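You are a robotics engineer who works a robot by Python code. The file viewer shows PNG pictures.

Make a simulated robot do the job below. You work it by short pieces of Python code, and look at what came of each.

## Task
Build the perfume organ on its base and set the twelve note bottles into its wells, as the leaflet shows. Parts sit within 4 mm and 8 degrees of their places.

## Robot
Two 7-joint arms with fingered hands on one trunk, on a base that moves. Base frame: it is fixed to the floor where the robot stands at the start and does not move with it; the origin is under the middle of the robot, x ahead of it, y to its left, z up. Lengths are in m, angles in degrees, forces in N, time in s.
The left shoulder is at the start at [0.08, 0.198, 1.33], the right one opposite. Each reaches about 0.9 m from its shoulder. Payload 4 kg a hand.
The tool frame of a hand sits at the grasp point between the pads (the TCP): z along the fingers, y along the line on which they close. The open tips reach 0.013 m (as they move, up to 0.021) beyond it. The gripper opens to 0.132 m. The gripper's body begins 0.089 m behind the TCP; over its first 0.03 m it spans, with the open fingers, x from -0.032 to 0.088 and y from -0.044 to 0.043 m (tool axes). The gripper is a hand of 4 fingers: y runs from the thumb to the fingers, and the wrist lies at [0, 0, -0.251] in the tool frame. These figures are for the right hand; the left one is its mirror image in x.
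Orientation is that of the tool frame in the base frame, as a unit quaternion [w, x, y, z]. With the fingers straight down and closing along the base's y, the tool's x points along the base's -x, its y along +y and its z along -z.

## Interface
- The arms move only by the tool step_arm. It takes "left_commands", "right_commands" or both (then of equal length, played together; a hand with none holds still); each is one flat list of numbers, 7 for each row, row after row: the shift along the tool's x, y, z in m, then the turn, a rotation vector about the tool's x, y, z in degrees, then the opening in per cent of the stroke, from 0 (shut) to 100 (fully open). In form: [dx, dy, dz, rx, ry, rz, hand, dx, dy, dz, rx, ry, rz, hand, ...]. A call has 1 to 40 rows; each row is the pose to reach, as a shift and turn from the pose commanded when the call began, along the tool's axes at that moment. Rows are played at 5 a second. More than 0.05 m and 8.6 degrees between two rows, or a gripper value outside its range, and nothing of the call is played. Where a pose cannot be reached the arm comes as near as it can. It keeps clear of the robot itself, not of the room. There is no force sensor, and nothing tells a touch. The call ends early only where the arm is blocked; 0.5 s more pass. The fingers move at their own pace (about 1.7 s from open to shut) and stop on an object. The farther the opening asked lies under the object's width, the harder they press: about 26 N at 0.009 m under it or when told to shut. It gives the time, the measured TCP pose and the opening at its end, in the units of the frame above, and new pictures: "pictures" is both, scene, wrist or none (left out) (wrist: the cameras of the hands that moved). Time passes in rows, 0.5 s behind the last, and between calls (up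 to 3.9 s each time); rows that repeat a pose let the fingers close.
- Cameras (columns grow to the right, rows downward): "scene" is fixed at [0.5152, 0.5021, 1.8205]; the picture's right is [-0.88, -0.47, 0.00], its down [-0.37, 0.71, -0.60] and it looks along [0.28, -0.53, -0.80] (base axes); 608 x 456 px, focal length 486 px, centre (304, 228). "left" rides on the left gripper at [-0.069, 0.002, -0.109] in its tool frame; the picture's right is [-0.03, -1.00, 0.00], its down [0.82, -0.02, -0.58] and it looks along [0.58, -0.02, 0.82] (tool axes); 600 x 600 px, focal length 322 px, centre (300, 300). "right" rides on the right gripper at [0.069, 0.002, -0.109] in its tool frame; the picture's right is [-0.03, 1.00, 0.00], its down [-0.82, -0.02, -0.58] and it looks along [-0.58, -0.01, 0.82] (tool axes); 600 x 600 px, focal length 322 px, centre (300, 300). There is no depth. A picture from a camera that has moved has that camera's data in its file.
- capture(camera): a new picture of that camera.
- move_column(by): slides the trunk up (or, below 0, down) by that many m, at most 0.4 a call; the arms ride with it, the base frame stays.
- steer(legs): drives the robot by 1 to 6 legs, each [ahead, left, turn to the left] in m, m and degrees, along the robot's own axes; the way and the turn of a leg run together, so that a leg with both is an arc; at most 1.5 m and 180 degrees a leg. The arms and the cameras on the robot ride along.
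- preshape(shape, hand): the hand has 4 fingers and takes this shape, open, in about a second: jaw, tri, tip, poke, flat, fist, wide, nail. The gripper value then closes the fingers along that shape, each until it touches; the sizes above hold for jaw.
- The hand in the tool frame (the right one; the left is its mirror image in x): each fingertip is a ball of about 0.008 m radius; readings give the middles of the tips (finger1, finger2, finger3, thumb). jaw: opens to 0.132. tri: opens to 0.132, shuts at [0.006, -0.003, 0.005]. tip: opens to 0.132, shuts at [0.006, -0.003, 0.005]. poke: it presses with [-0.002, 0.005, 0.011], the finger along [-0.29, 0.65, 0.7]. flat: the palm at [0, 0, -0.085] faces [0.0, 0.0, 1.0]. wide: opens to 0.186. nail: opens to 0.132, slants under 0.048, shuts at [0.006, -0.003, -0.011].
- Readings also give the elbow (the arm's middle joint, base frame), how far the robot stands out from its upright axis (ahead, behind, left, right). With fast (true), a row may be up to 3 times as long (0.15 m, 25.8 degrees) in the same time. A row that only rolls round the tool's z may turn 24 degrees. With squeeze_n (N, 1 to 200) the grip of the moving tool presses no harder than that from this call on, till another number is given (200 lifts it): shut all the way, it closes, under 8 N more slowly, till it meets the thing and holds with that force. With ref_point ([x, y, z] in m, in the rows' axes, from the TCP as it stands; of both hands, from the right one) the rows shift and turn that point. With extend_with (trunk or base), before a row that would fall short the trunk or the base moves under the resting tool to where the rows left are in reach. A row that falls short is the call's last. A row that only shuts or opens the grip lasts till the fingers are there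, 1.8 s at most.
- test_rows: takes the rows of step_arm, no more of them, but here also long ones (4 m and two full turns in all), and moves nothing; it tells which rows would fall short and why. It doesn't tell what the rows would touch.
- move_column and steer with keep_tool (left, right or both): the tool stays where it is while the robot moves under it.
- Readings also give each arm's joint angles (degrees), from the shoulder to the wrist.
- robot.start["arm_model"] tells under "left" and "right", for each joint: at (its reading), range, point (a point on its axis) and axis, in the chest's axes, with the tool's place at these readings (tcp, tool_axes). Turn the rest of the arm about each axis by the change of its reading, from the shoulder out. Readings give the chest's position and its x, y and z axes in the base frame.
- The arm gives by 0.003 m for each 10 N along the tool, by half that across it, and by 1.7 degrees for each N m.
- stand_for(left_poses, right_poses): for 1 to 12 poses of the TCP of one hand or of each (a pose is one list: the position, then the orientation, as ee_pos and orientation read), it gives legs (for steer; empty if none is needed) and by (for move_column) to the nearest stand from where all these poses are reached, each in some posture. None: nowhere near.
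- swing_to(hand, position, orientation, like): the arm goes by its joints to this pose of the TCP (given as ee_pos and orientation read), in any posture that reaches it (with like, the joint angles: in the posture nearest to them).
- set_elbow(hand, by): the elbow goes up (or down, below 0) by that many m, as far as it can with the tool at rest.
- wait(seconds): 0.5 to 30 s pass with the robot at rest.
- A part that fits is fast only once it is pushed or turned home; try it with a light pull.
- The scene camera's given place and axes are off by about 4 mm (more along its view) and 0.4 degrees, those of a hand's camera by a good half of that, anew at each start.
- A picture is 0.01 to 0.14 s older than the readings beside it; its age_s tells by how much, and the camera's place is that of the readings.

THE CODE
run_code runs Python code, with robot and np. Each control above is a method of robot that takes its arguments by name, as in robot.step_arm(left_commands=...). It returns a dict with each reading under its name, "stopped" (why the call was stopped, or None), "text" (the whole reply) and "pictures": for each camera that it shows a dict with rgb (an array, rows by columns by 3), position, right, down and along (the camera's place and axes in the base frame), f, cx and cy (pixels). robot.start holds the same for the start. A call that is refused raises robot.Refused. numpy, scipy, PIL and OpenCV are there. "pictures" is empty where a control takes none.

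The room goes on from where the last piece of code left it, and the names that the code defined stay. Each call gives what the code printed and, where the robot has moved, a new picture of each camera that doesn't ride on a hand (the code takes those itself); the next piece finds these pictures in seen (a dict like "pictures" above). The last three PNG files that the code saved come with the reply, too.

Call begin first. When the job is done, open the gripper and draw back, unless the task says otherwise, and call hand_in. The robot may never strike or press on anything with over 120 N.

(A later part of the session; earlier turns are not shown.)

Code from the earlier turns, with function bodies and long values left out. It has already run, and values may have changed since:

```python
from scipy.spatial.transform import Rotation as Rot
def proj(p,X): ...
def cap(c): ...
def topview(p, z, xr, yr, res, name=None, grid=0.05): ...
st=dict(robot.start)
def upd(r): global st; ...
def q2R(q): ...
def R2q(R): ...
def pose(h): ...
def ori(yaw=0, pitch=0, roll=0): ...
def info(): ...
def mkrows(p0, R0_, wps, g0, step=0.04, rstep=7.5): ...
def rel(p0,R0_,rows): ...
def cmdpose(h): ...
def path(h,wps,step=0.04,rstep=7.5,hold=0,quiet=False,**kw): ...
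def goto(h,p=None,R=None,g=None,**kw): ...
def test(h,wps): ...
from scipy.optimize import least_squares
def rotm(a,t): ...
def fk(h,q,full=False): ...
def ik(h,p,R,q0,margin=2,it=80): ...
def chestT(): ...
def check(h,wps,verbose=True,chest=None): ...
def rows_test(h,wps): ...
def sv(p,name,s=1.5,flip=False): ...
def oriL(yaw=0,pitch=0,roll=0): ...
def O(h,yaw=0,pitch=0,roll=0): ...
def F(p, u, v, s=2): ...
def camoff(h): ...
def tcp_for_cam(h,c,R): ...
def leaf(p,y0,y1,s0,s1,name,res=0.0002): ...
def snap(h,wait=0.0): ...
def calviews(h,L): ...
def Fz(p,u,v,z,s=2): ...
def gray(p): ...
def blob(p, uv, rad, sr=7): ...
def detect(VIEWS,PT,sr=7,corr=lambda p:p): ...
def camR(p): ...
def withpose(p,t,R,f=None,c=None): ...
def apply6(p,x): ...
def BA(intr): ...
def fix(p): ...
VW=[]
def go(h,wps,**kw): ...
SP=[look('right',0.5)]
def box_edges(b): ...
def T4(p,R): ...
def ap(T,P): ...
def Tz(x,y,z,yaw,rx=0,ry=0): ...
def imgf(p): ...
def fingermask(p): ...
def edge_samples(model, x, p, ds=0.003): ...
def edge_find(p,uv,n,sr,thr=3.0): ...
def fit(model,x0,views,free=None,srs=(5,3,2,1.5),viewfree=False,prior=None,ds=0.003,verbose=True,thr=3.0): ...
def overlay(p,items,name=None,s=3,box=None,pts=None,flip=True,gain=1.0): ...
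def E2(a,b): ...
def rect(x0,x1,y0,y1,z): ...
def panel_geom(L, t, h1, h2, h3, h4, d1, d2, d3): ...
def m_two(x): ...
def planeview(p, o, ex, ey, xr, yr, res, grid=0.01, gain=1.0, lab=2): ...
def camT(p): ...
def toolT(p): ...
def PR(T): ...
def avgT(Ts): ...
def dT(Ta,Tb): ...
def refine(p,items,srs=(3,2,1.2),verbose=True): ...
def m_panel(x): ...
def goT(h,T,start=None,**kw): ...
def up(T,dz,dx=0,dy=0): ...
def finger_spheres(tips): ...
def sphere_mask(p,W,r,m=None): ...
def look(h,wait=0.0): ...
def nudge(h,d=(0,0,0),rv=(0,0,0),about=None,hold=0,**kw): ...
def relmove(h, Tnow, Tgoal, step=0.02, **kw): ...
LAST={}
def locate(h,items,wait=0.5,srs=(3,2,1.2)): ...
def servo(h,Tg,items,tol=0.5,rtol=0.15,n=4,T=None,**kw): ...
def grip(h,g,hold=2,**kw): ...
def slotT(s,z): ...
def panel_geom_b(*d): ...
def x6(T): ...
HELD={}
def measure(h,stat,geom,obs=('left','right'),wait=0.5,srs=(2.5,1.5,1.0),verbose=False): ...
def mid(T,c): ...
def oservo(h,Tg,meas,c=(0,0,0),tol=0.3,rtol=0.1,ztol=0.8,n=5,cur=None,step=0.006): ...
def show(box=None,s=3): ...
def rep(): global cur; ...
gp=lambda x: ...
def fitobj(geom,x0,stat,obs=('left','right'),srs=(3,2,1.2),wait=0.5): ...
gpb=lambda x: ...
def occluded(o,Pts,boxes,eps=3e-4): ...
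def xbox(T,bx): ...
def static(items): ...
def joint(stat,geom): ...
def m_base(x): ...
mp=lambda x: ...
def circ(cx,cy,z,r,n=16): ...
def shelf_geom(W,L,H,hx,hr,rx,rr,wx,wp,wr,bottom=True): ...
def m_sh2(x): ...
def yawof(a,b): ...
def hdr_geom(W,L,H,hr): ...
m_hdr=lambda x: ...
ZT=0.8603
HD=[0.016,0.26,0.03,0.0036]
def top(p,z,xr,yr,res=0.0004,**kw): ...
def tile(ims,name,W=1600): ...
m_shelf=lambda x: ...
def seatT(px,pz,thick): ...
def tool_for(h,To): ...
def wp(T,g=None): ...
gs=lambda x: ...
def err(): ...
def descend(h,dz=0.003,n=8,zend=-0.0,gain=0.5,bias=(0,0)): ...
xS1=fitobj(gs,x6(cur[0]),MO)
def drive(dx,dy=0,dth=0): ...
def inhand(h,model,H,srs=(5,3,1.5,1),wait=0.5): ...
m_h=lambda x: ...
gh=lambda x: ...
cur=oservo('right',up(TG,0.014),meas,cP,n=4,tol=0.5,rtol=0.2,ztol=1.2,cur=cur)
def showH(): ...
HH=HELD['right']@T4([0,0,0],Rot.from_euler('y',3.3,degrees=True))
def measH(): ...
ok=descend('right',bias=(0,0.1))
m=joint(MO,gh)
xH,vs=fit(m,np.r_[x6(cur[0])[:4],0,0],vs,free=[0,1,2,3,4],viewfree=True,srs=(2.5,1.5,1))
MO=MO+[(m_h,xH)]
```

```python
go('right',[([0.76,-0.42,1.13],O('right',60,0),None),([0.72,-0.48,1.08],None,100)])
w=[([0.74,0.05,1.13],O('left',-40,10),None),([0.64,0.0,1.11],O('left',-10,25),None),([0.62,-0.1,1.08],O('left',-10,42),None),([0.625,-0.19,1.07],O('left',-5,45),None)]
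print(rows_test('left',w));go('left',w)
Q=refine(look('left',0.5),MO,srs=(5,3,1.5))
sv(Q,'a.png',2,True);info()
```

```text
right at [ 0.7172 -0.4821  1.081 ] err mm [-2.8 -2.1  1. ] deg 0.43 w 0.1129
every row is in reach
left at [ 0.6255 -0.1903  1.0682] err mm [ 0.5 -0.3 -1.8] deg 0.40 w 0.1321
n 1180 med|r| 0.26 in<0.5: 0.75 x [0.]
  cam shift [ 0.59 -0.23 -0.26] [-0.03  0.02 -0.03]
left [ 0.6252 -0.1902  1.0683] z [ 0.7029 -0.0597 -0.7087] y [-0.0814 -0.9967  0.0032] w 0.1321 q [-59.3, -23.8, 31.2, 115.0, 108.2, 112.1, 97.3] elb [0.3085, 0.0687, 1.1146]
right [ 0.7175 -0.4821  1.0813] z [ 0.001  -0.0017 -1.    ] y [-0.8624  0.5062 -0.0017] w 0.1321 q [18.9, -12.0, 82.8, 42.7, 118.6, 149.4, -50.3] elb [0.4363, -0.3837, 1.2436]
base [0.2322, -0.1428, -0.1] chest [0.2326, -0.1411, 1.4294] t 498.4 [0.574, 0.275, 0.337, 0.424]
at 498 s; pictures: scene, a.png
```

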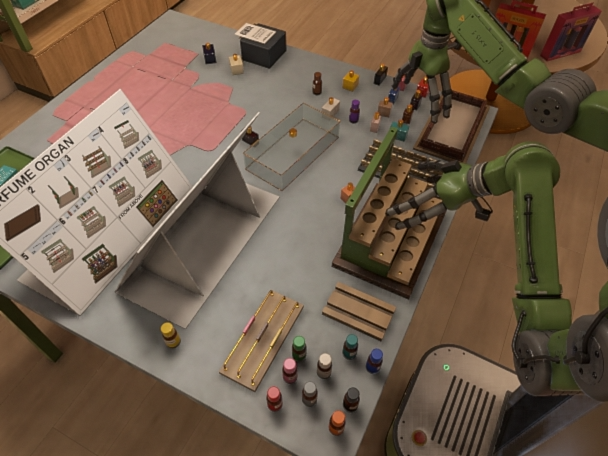

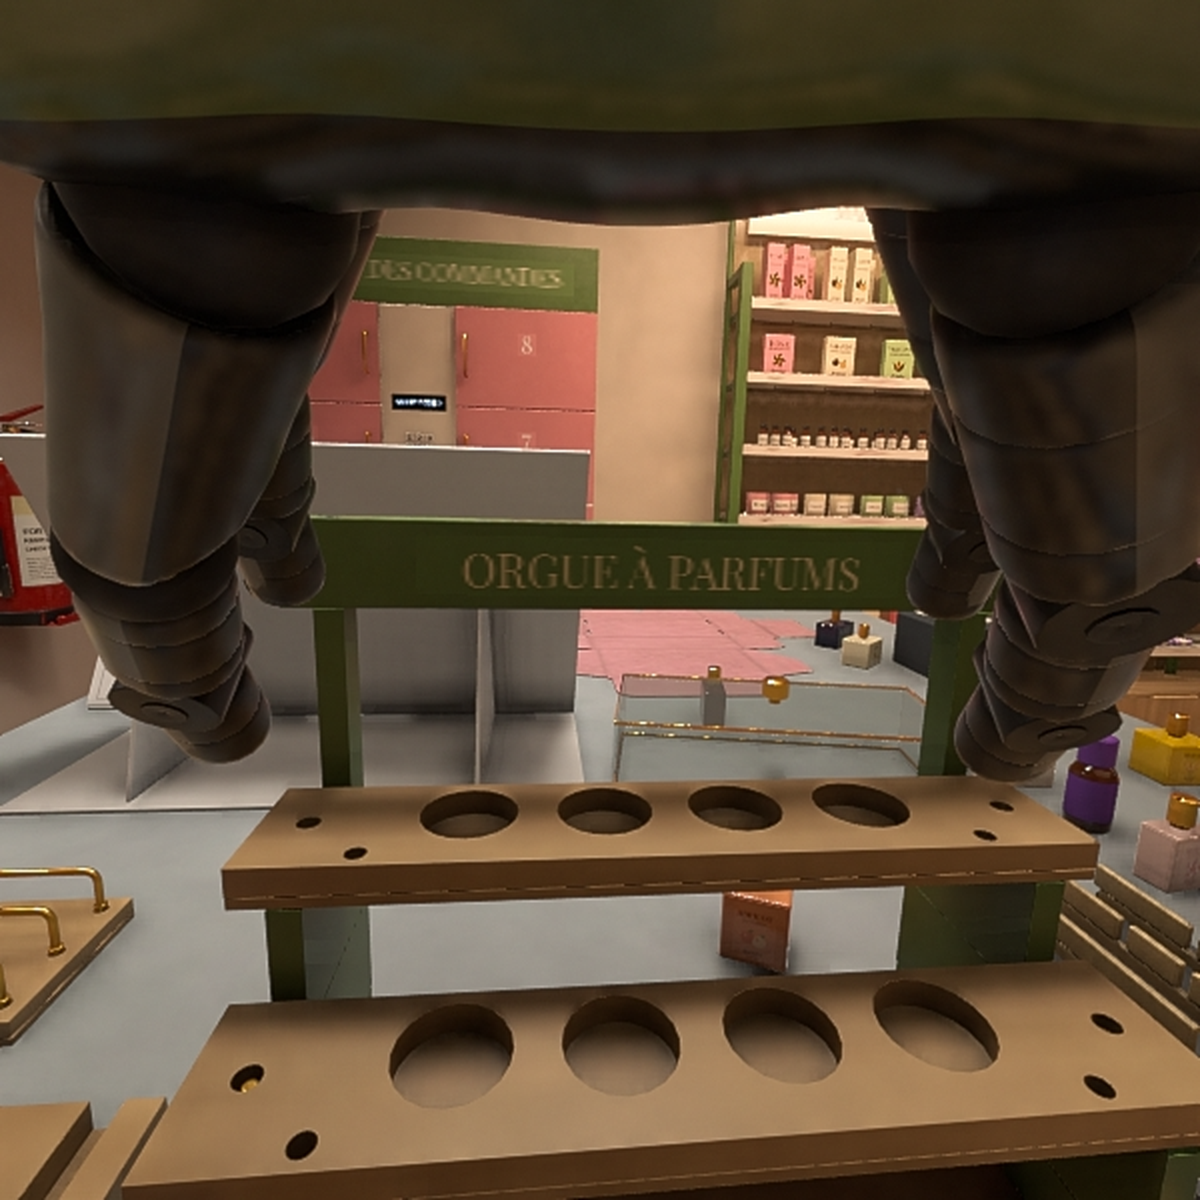

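```python
Q1=Q
go('left',[([0.615,-0.215,1.06],O('left',-22,45),None)])
Q2=refine(look('left',0.5),MO,srs=(5,3,1.5))
TO=Tz(*xH[:4])
def fv(p,y): return planeview(p,ap(TO,[-0.008,y,0]),-TO[:3,1],[0,0,1],(-0.03,0.03),(-0.05,0.01),0.0001,grid=0.005,gain=2.2,lab=1)
tile([fv(Q1,0.115),fv(Q2,-0.115)],'a.png')
```

```text
left at [ 0.6161 -0.2135  1.0601] err mm [1.1 1.5 0.1] deg 0.36 w 0.1321
n 1225 med|r| 0.24 in<0.5: 0.73 x [0.]
  cam shift [-0.16 -0.09 -0.  ] [-0.    0.09 -0.04]
at 500 s; pictures: scene, a.png
```

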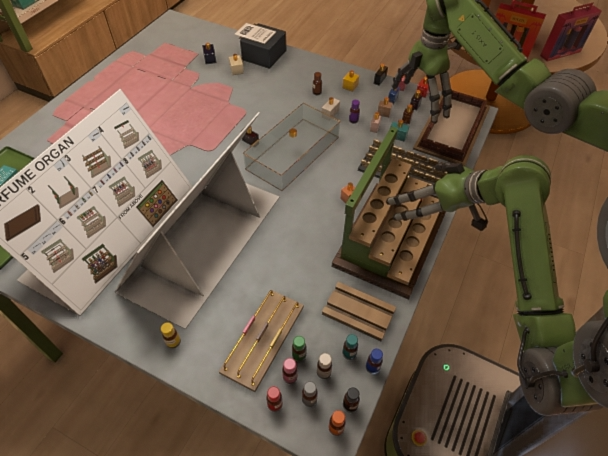

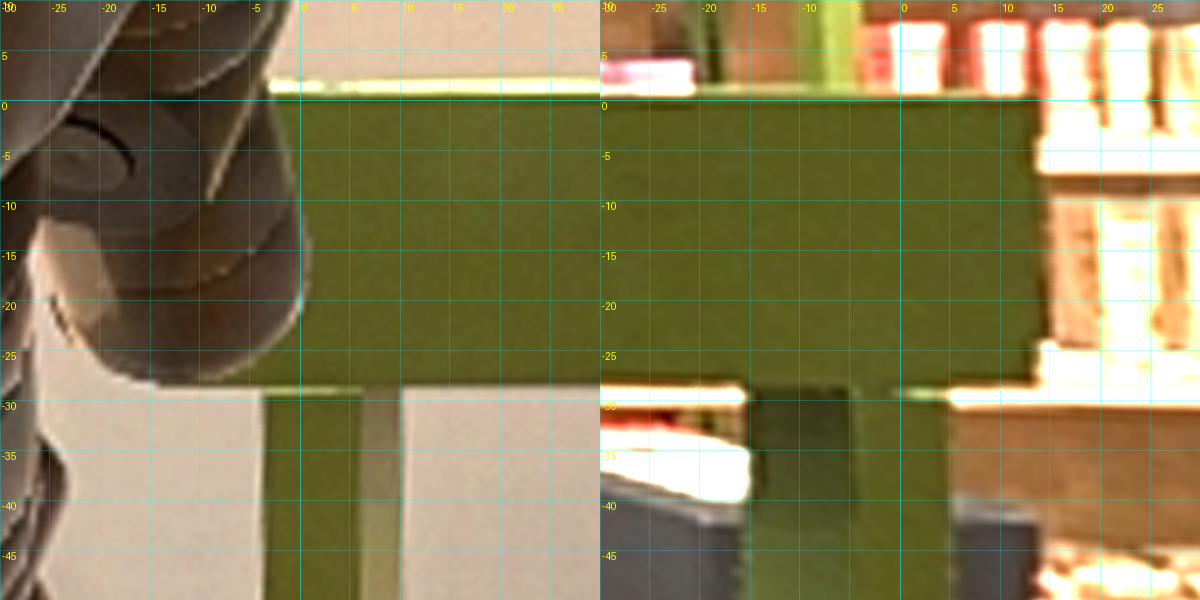

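```python
HD[2]=0.029;xH=np.r_[xH[:2],1.0855,1.3,0,0];MO[-1]=(m_h,xH)
def xe(T,E):
    if not len(E): return []
    A=ap(T,np.array([e[0] for e in E]));B=ap(T,np.array([e[1] for e in E]))
    return [(a,b,e[2] if len(e)>2 else 0.) for a,b,e in zip(A,B,E)]
def cyl(a,b,r): return [(np.array(a,float),np.array(b,float),s*r) for s in(-1,1)]
def pack(E): return np.array([e[0] for e in E]),np.array([e[1] for e in E]),np.array([e[2] if len(e)>2 else 0. for e in E])
def static(items):
    E=[];B=[]
    for model,x in items:
        T,e,bx=model(x);E+=xe(T,e);B+=xbox(T,bx)
    return lambda x:(np.eye(4),E,B)
def joint(stat,geom):
    Ts,Es,Bs=static(stat)(0)
    def m(x):
        T=Tz(*x[:6]);E,bx=geom(x)
        return np.eye(4),xe(T,E)+Es,xbox(T,bx)+Bs
    return m
def epts(T,A,B,Rr,idx,ts,o):
    a=ap(T,A[idx]);d=ap(T,B[idx])-a;W=a+d*ts[:,None];d=d/np.linalg.norm(d,axis=1)[:,None];r=Rr[idx]
    if np.any(r!=0):
        v=o-W;v=v-d*(v*d).sum(1)[:,None];L=np.linalg.norm(v,axis=1)+1e-9;v=v/L[:,None];n=np.cross(d,v)
        s=np.clip(np.abs(r)/L,0,0.99);W=W+n*(r*np.sqrt(1-s*s))[:,None]+v*(np.abs(r)*s)[:,None]
    return W,d
def edge_samples(model,x,p,ds=0.003):
    T,E,Bx=model(x);A,B,Rr=pack(E);L=np.linalg.norm(B-A,axis=1);n=np.maximum(1,(L/ds).astype(int))
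    idx=np.repeat(np.arange(len(A)),n);ts=np.concatenate([(np.arange(k)+0.5)/k for k in n])
    W,dd=epts(T,A,B,Rr,idx,ts,p['position']);Ti=np.linalg.inv(T)
    ok=~occluded(ap(Ti,p['position']),ap(Ti,W),Bx);ok&=((W-p['position'])@p['along'])>0.03
    uv=proj(p,W);H,Wd=p['rgb'].shape[:2]
    ok&=(uv[:,0]>8)&(uv[:,0]<Wd-8)&(uv[:,1]>8)&(uv[:,1]<H-8)
    m=fingermask(p)
    if m is not None: ok&=~m[np.clip(np.nan_to_num(uv[:,1]),0,H-1).astype(int),np.clip(np.nan_to_num(uv[:,0]),0,Wd-1).astype(int)]
    tv=proj(p,W+dd*1e-3)-uv;ln=np.linalg.norm(tv,axis=1);ok&=ln>0.15;tv/=np.maximum(ln,1e-9)[:,None]
    return idx[ok],ts[ok],uv[ok],np.stack([-tv[ok,1],tv[ok,0]],1)
def fit(model,x0,views,free=None,srs=(5,3,2,1.5),viewfree=False,prior=None,ds=0.003,verbose=True,thr=3.0):
    x=np.array(x0,float);free=list(range(len(x))) if free is None else list(free);nf=len(free)
    Vv=np.zeros((len(views),6));sig=np.array([4.5e-4]*3+[np.radians(0.053)]*3);xp=x.copy();cache={}
    def mod(xx):
        k=xx.tobytes()
        if k not in cache:
            T,E,_=model(xx);cache[k]=(T,)+pack(E)
        return cache[k]
    for sr in srs:
        data=[]
        for p,v in zip(views,Vv):
            q=apply6(p,v);idx,ts,uv,n=edge_samples(model,x,q,ds)
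            if len(idx)==0: data.append(None);continue
            d,ok,g=edge_find(p,uv,n,sr,thr);data.append((idx[ok],ts[ok],(uv+n*d[:,None])[ok],n[ok]))
        def res(z,raw=False):
            xx=x.copy();xx[free]=z[:nf];T,A,B,Rr=mod(xx);r=[]
            for k,(p,dt) in enumerate(zip(views,data)):
                if dt is None: continue
                q=apply6(p,z[nf+6*k:nf+6*k+6]) if viewfree else p
                idx,ts,m,n=dt;r.append(((proj(q,epts(T,A,B,Rr,idx,ts,q['position'])[0])-m)*n).sum(1))
            r=np.concatenate(r)
            if raw: return r
            c=max(0.35,sr/5);r=np.sign(r)*c*np.sqrt(np.log1p((r/c)**2))
            ex=[]
            if viewfree: ex.append((z[nf:].reshape(-1,6)/sig).ravel())
            if prior is not None: ex.append((xx-xp)[free]/np.array(prior,float)[free])
            return np.concatenate([r]+ex)
        z0=np.r_[x[free],Vv.ravel()] if viewfree else x[free]
        s=least_squares(res,z0,x_scale='jac',max_nfev=12)
        x[free]=s.x[:nf]
        if viewfree: Vv=s.x[nf:].reshape(-1,6)
    r=res(s.x,True)
    if verbose: print('n',len(r),'med|r| %.2f'%np.median(np.abs(r)),'in<0.5: %.2f'%(np.abs(r)<0.5).mean(),'x',x)
    return x,[apply6(p,v) for p,v in zip(views,Vv)]
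def rail_geom(hb,rb,tl,tt,z0,z1,pl=0.0,rp=0.002):
    b=([-tt/2,-tl/2,z0],[tt/2,tl/2,z1]);E=box_edges(b)
    for s in(-1,1):
        E+=cyl([0,s*(tl/2+0.001),hb],[0,s*0.090,hb],rb)+cyl([0,s*0.096,0.004],[0,s*0.096,hb-0.006],rb)
        if pl: E+=cyl([0,s*0.096,-0.002],[0,s*0.096,-pl+0.001],rp)
    return E,[b]
def m_rails(x):
    cx,cy,z,yaw,sp,BW,BL=x[:7];E,bx=rail_geom(*x[7:13]);T0=Tz(cx,cy,z,yaw)
    b=([-BW/2,-BL/2,ZT-z],[BW/2,BL/2,0]);Eo=xe(T0,box_edges(b));Bo=xbox(T0,[b])
    for k in range(3):
        T=T0@Tz((k-1)*sp+x[13+3*k],x[14+3*k],0,0,0,x[15+3*k]);Eo+=xe(T,E);Bo+=xbox(T,bx)
    return np.eye(4),Eo,Bo
rv_=[VW[i] for i in (13,14,15,16,17,18,20,21,22,27)]+[SP[1]]
x0=np.r_[0.7905,0.1575,0.872,1.1,0.031,0.082,0.21,0.022,0.002,0.044,0.005,0.015,0.028,np.zeros(9)]
xr,vs=fit(m_rails,x0,rv_,srs=(4,3,2,1.5,1),free=[0,1,2,3,4,5,6,7,8,9,10,11,12])
xr,vs=fit(m_rails,xr,rv_,srs=(1.5,1),prior=[1]*13+[1e-3,1e-3,3]*3)
tile([overlay(vs[1],[(m_rails,xr)],box='auto',s=3,gain=1.3),overlay(vs[-1],[(m_rails,xr)],box='auto',s=3,gain=1.3),overlay(vs[4],[(m_rails,xr)],box='auto',s=3,gain=1.3)],'a.png')
```

```text
n 6944 med|r| 0.22 in<0.5: 0.85 x [0.7905 0.1557 0.8715 1.2094 0.032  0.0836 0.2118 0.0228 0.0019 0.0417 0.0043 0.015  0.0303 0.     0.     0.     0.     0.     0.     0.     0.
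 0.    ]
n 6941 med|r| 0.22 in<0.5: 0.86 x [ 0.7905  0.1558  0.8715  1.214   0.032   0.0837  0.2118  0.0229  0.0019  0.0417  0.0043  0.015   0.0304 -0.     -0.     -0.0461 -0.0002 -0.0001
  0.4598 -0.     -0.     -0.076 ]
at 500 s; pictures: a.png
```

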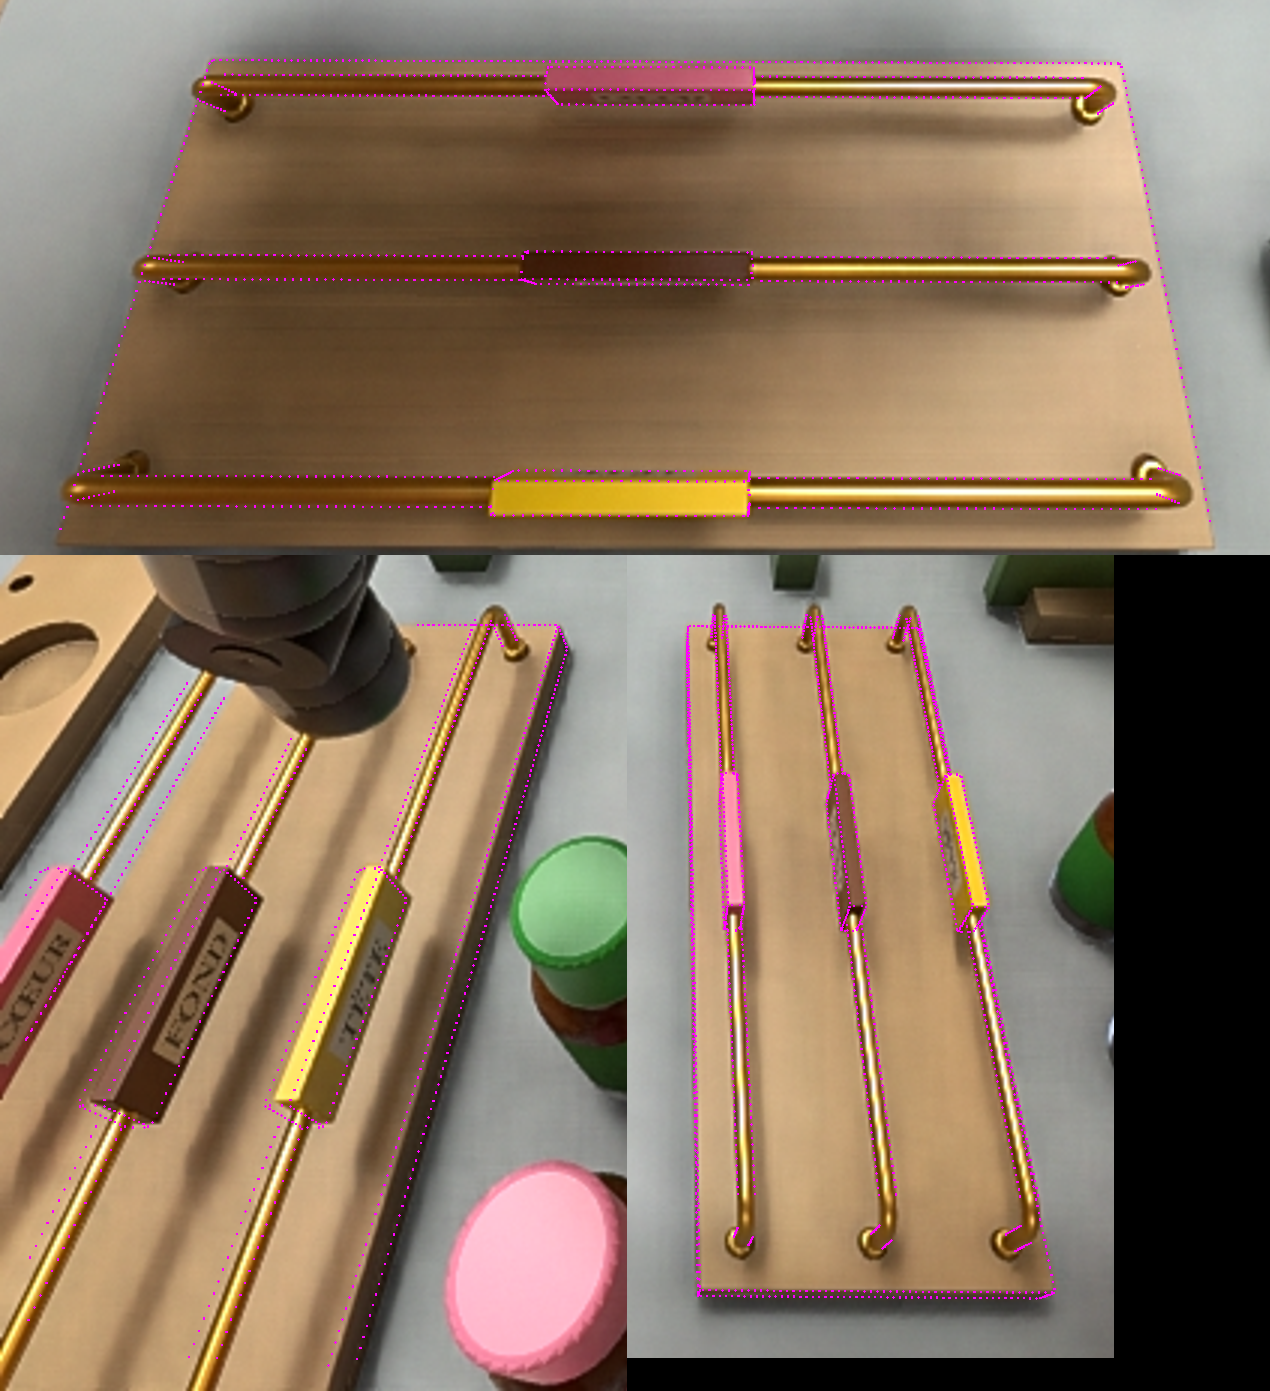

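```python
RD=[0.0228,0.0019,0.0417,0.0044,0.015,0.0302]
TRB=Tz(*xr[:4])
TR={n:TRB@Tz((k-1)*0.032,0,0,0) for k,n in enumerate(['yellow','brown','pink'])}
m_rail=lambda x:(Tz(*x[:6]),)+rail_geom(*RD)
def m_board(x):
    b=([-xr[5]/2,-xr[6]/2,ZT-xr[2]],[xr[5]/2,xr[6]/2,0]);return TRB,box_edges(b),[b]
def MR(names): return [(m_board,[0])]+[(m_rail,x6(TR[n])) for n in names]
w=[([0.6,-0.1,1.08],O('left',-15,35),None),([0.66,0.05,1.07],O('left',-30,10),None),([0.74,0.15,1.03],O('left',-89,0),10)]
print(rows_test('left',w));go('left',w,hold=5)
GRL=TR['brown']@T4([0,0,RD[5]+0.0018],O('left',-90))
goT('left',up(GRL,0.06))
M3=MR(['yellow','brown','pink'])
T=servo('left',up(GRL,0.035),M3,n=1,tol=1,rtol=0.4)
grip('left',8)
T=servo('left',up(GRL,0.014),M3,n=3,tol=0.6,rtol=0.3,step=0.007)
overlay(LAST['left'],M3,'a.png',s=2);info()
```

```text
every row is in reach
left at [0.7385 0.1471 1.032 ] err mm [-1.5 -2.9  2. ] deg 0.37 w 0.0131
left at [0.7922 0.1579 0.964 ] err mm [1.7 2.1 0.5] deg 0.27 w 0.0131
servo 0 [0.83 0.32 0.07] [ 0.12 -0.11  0.07]
grip 0.0107 [[-0.0188, 0.0131, 0.0053], [0.0178, 0.0135, 0.005], [0.0175, -0.0138, 0.0043], [-0.018, -0.013, 0.0049]]
servo 2 [-0.07  0.32 -0.01] [-0.3  -0.24  0.01]
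left [0.7913 0.1547 0.9175] z [ 0.0029 -0.0056 -1.    ] y [-0.9997 -0.0226 -0.0028] w 0.0107 q [12.2, 7.7, 44.9, 39.7, 143.6, 112.4, -47.2] elb [0.4858, 0.0931, 1.1911]
right [ 0.7182 -0.48    1.08  ] z [ 0.001  -0.0017 -1.    ] y [-0.8638  0.5038 -0.0017] w 0.1321 q [19.0, -12.4, 82.2, 43.5, 119.1, 148.9, -49.9] elb [0.4358, -0.3793, 1.2479]
base [0.2322, -0.1428, -0.1] chest [0.2349, -0.1406, 1.4343] t 513.9 [0.617, 0.275, 0.394, 0.423]
at 514 s; pictures: scene, a.png
```

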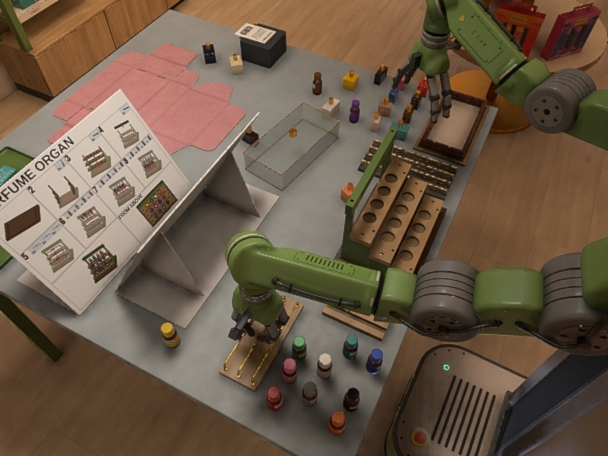

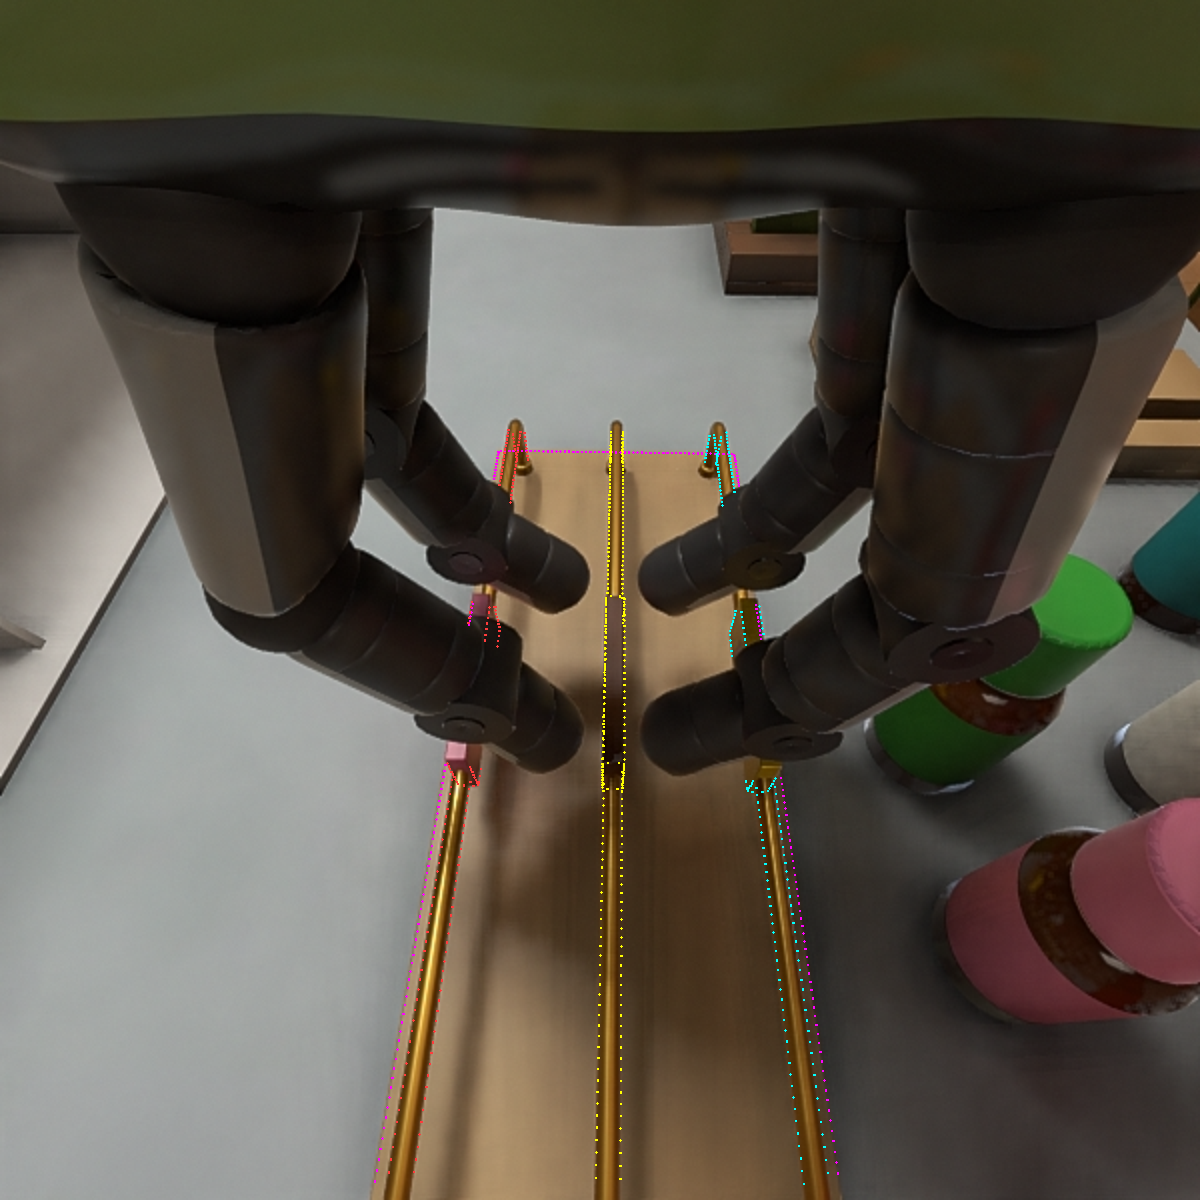

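```python
relmove('left',T,GRL,step=0.004);T=locate('left',M3);print(dT(T,GRL),st['left_ee_pos'])
e,er=dT(T,GRL)
if np.abs(e).max()>0.8: relmove('left',T,GRL,step=0.002);T=locate('left',M3);print(dT(T,GRL),st['left_ee_pos'])
ims=[overlay(LAST['left'],[],s=4,box=(200,150,400,350),gain=1.8)]
grip('left',0,squeeze_n=12)
HELD['left']=np.linalg.inv(T)@TR['brown'];HELD['left'][1,3]=0
ims.append(overlay(look('left',0.5),[],s=4,box=(200,150,400,350),gain=1.8))
nudge('left',(0,0,0.012),step=0.002);nudge('left',(0,0,0.012),step=0.004)
P=look('left',0.5);print(st['left_grip_width'])
ims.append(overlay(P,[(m_rail,x6(toolT(P)@HELD['left']))],s=2,box=(100,0,500,450),gain=1.8))
tile(ims,'a.png',1600)
```

```text
(array([-0.15,  0.26, -0.43]), array([ 0.12, -0.01,  0.06])) [0.7903, 0.1546, 0.9028]
grip 0.0002 [[-0.0172, 0.0077, 0.0041], [0.0183, 0.0072, 0.0056], [0.0185, -0.0068, 0.0051], [-0.0183, -0.0075, 0.0046]]
0.0002
at 521 s; pictures: scene, a.png
```

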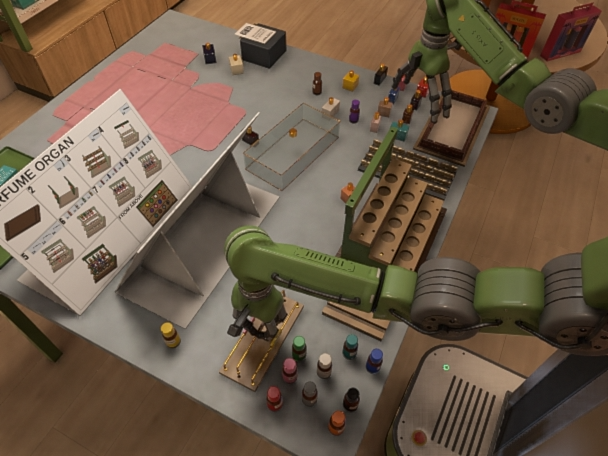

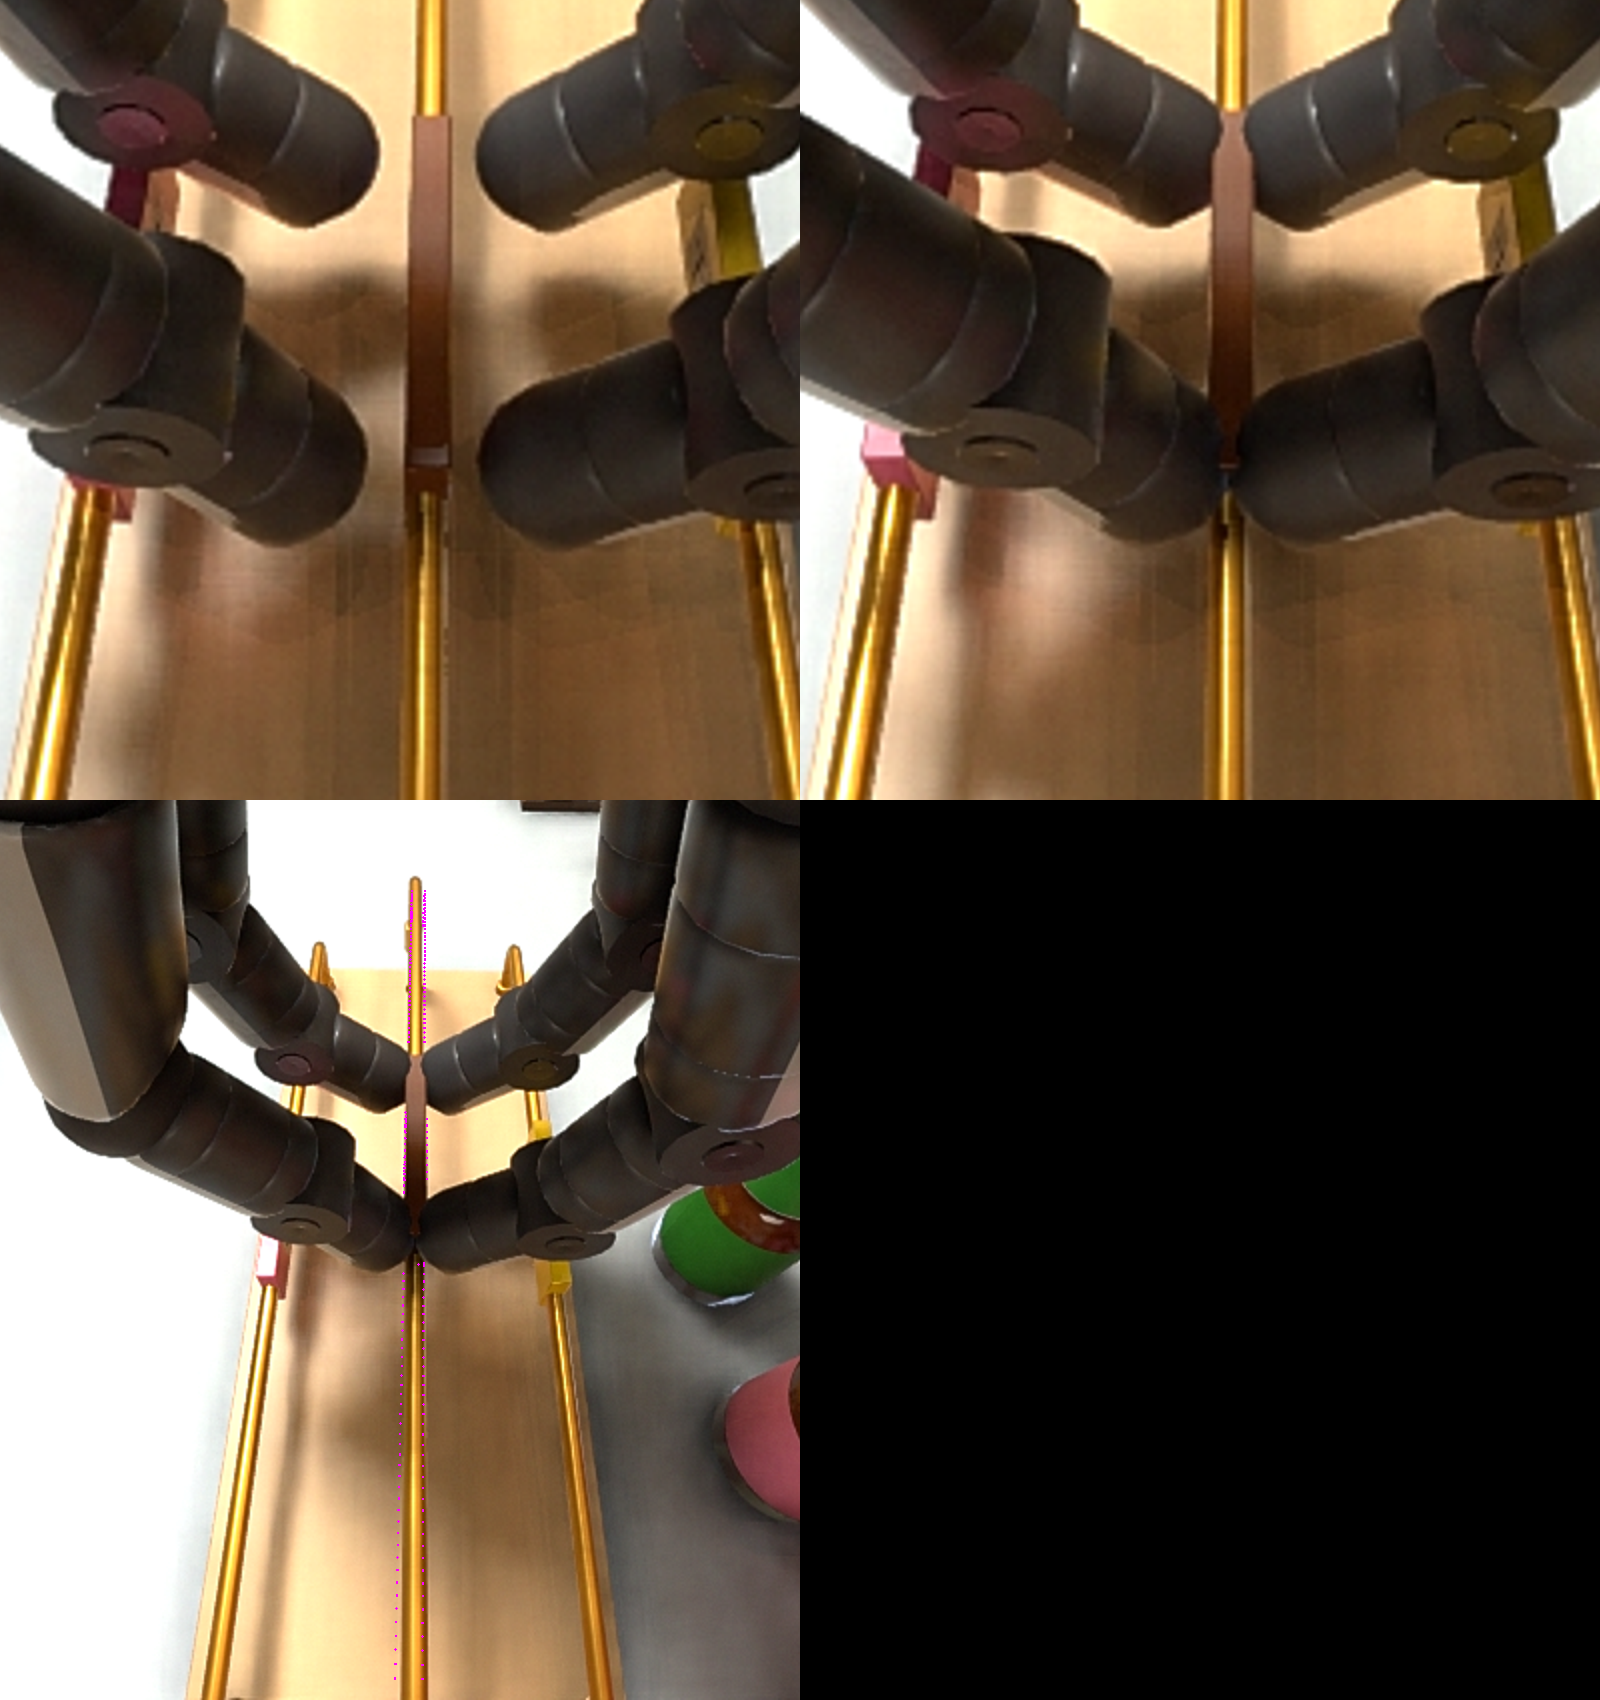

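```python
nudge('left',(0,0,0.08),step=0.02)
drive(-0.065,-0.08)
def railT(xS): return Tz(*xS[:4])@Tz(-0.018,0,0,0)
TG=railT(xS1);print(x6(TG))
Tt=tool_for('left',TG);p=Tt[:3,3];R=PR(Tt)[1]
w=[([0.60,0.05,1.005],R,None),([0.565,-0.02,1.005],None,None),([0.565,p[1],1.0],None,None),([p[0]-0.003,p[1],p[2]+0.028],None,None)]
print(rows_test('left',w));go('left',w,step=0.02)
w=[([0.62,-0.48,1.02],O('right',55,0),None),([0.57,-0.41,0.965],O('right',50,0),None)]
print(rows_test('right',w));go('right',w)
RP=0.008
gr=lambda x:rail_geom(*RD,pl=RP)
Q=refine(look('right',0.5),MO,srs=(5,3,1.5));P=refine(look('left'),MO,srs=(5,3,1.5))
x=x6(toolT(P)@HELD['left']);m=joint(MO,gr)
tile([overlay(Q,[(m,x)],s=2,gain=1.0,box=(100,100,500,490)),overlay(P,[(m,x)],s=2,gain=1.3,box=(100,0,500,490))],'a.png',1700);info()
```

```text
base [0.168, -0.2173, -0.4]
[ 0.5755 -0.2187  0.9129  1.2289  0.      0.    ]
every row is in reach
left at [ 0.571  -0.217   0.9737] err mm [-1.5  1.5  1.2] deg 0.27 w 0.0002
every row is in reach
right at [ 0.5703 -0.4112  0.9656] err mm [ 0.3 -1.2  0.6] deg 0.26 w 0.1321
n 766 med|r| 0.21 in<0.5: 0.79 x [0.]
  cam shift [ 0.67  0.27 -0.28] [-0.04 -0.03 -0.04]
n 527 med|r| 0.26 in<0.5: 0.80 x [0.]
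  cam shift [-0.6  -0.09 -0.56] [ 0.02 -0.04 -0.03]
left [ 0.573  -0.2177  0.9739] z [-0.0043  0.0042 -1.    ] y [-0.9997 -0.0226  0.0042] w 0.0002 q [-30.9, -20.6, 60.2, 67.7, 128.0, 137.1, -19.4] elb [0.3145, -0.0641, 1.1684]
right [ 0.5704 -0.4113  0.9658] z [-0.0027  0.001  -1.    ] y [-0.7667  0.6421  0.0027] w 0.1321 q [-1.6, -32.9, 62.2, 77.8, 128.6, 136.4, -10.1] elb [0.2673, -0.4138, 1.161]
base [0.168, -0.2173, -0.4] chest [0.1682, -0.2204, 1.4328] t 533.2 [0.487, 0.275, 0.306, 0.275]
at 533 s; pictures: scene, a.png
```

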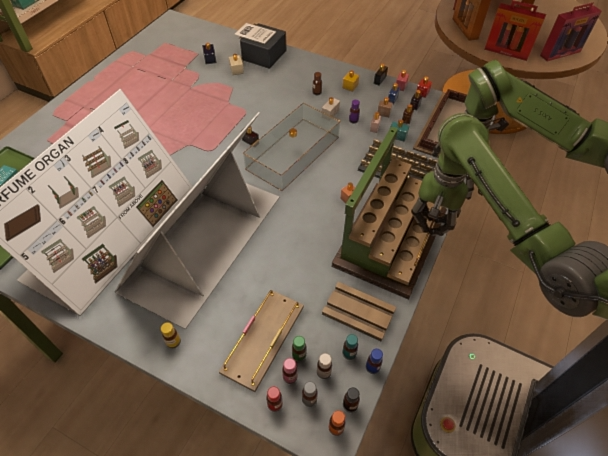

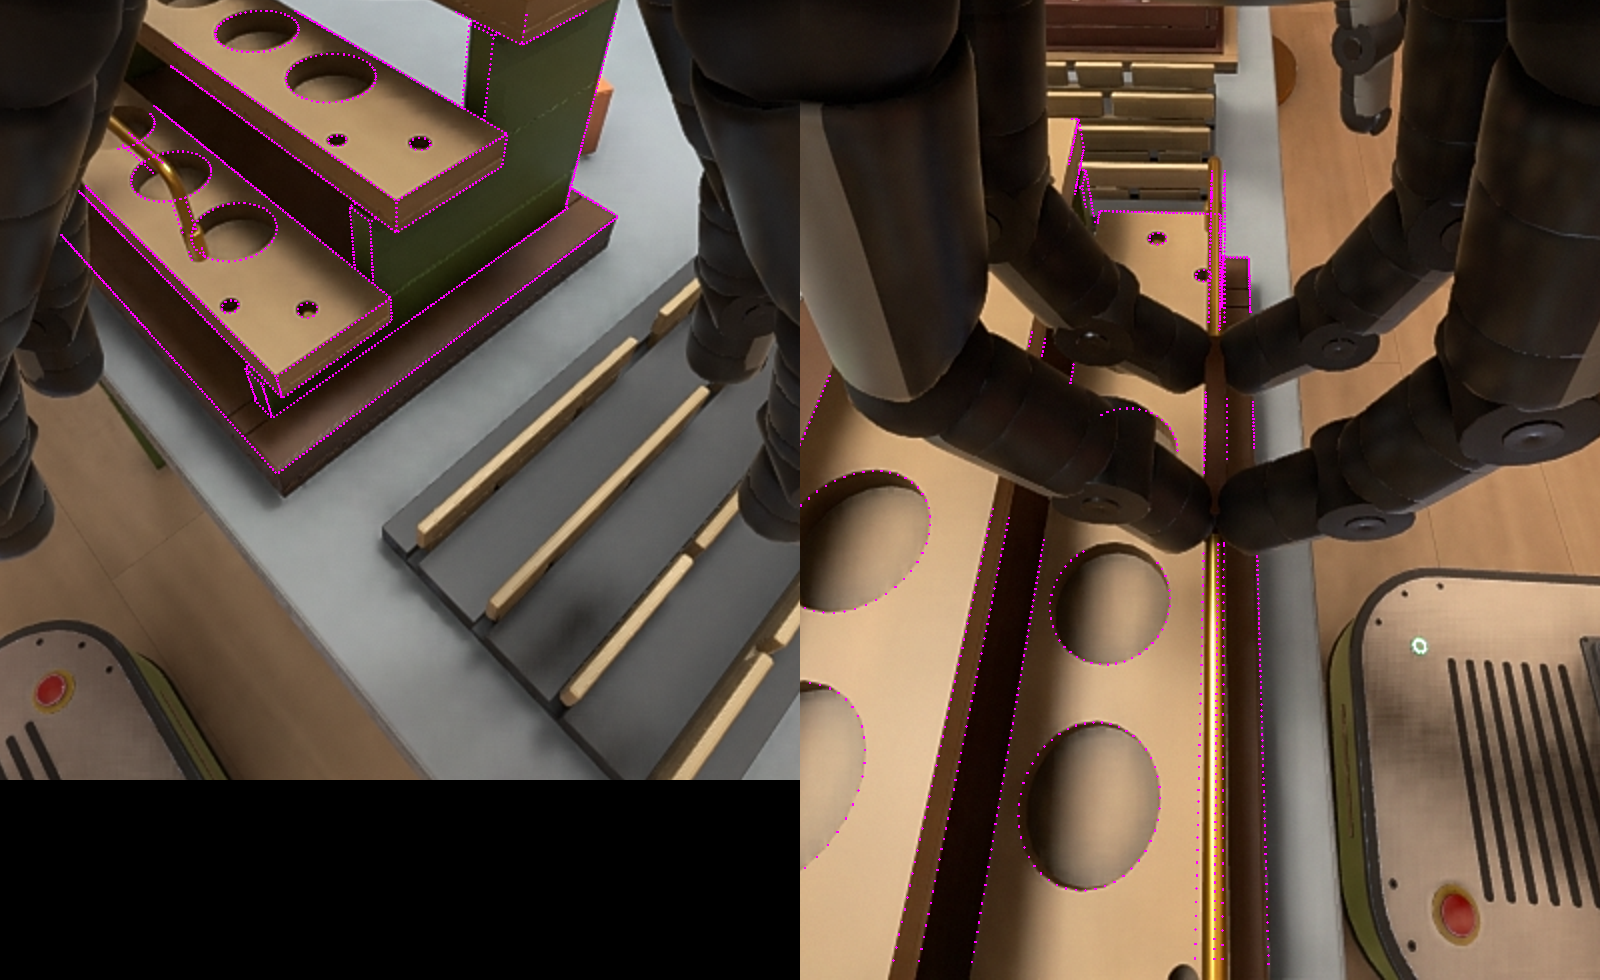

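```python
w=[([0.56,-0.375,0.975],O('right',65,0),None)]
print(rows_test('right',w));go('right',w)
Q=refine(look('right',0.5),MO,srs=(5,3,1.5));P=refine(look('left'),MO,srs=(5,3,1.5))
x=x6(toolT(P)@HELD['left'])
def around(p,X,r): u,v=proj(p,X);return (int(u-r),int(v-r),int(u+r),int(v+r))
c=ap(Tz(*x),[0,-0.096,0])
tile([overlay(Q,[],s=10,box=around(Q,c,40)),overlay(Q,[(m,x)],s=10,box=around(Q,c,40)),overlay(Q,[(m,x)],s=2,box=(100,100,500,490))],'a.png',1700)
```

```text
every row is in reach
right at [ 0.5591 -0.3751  0.9745] err mm [-0.9 -0.1 -0.5] deg 0.44 w 0.1321
n 867 med|r| 0.19 in<0.5: 0.83 x [0.]
  cam shift [ 1.02 -0.33 -0.39] [-0.07 -0.06 -0.04]
n 527 med|r| 0.24 in<0.5: 0.77 x [0.]
  cam shift [-0.41 -0.17 -0.7 ] [ 0.03 -0.04 -0.03]
at 535 s; pictures: scene, a.png
```

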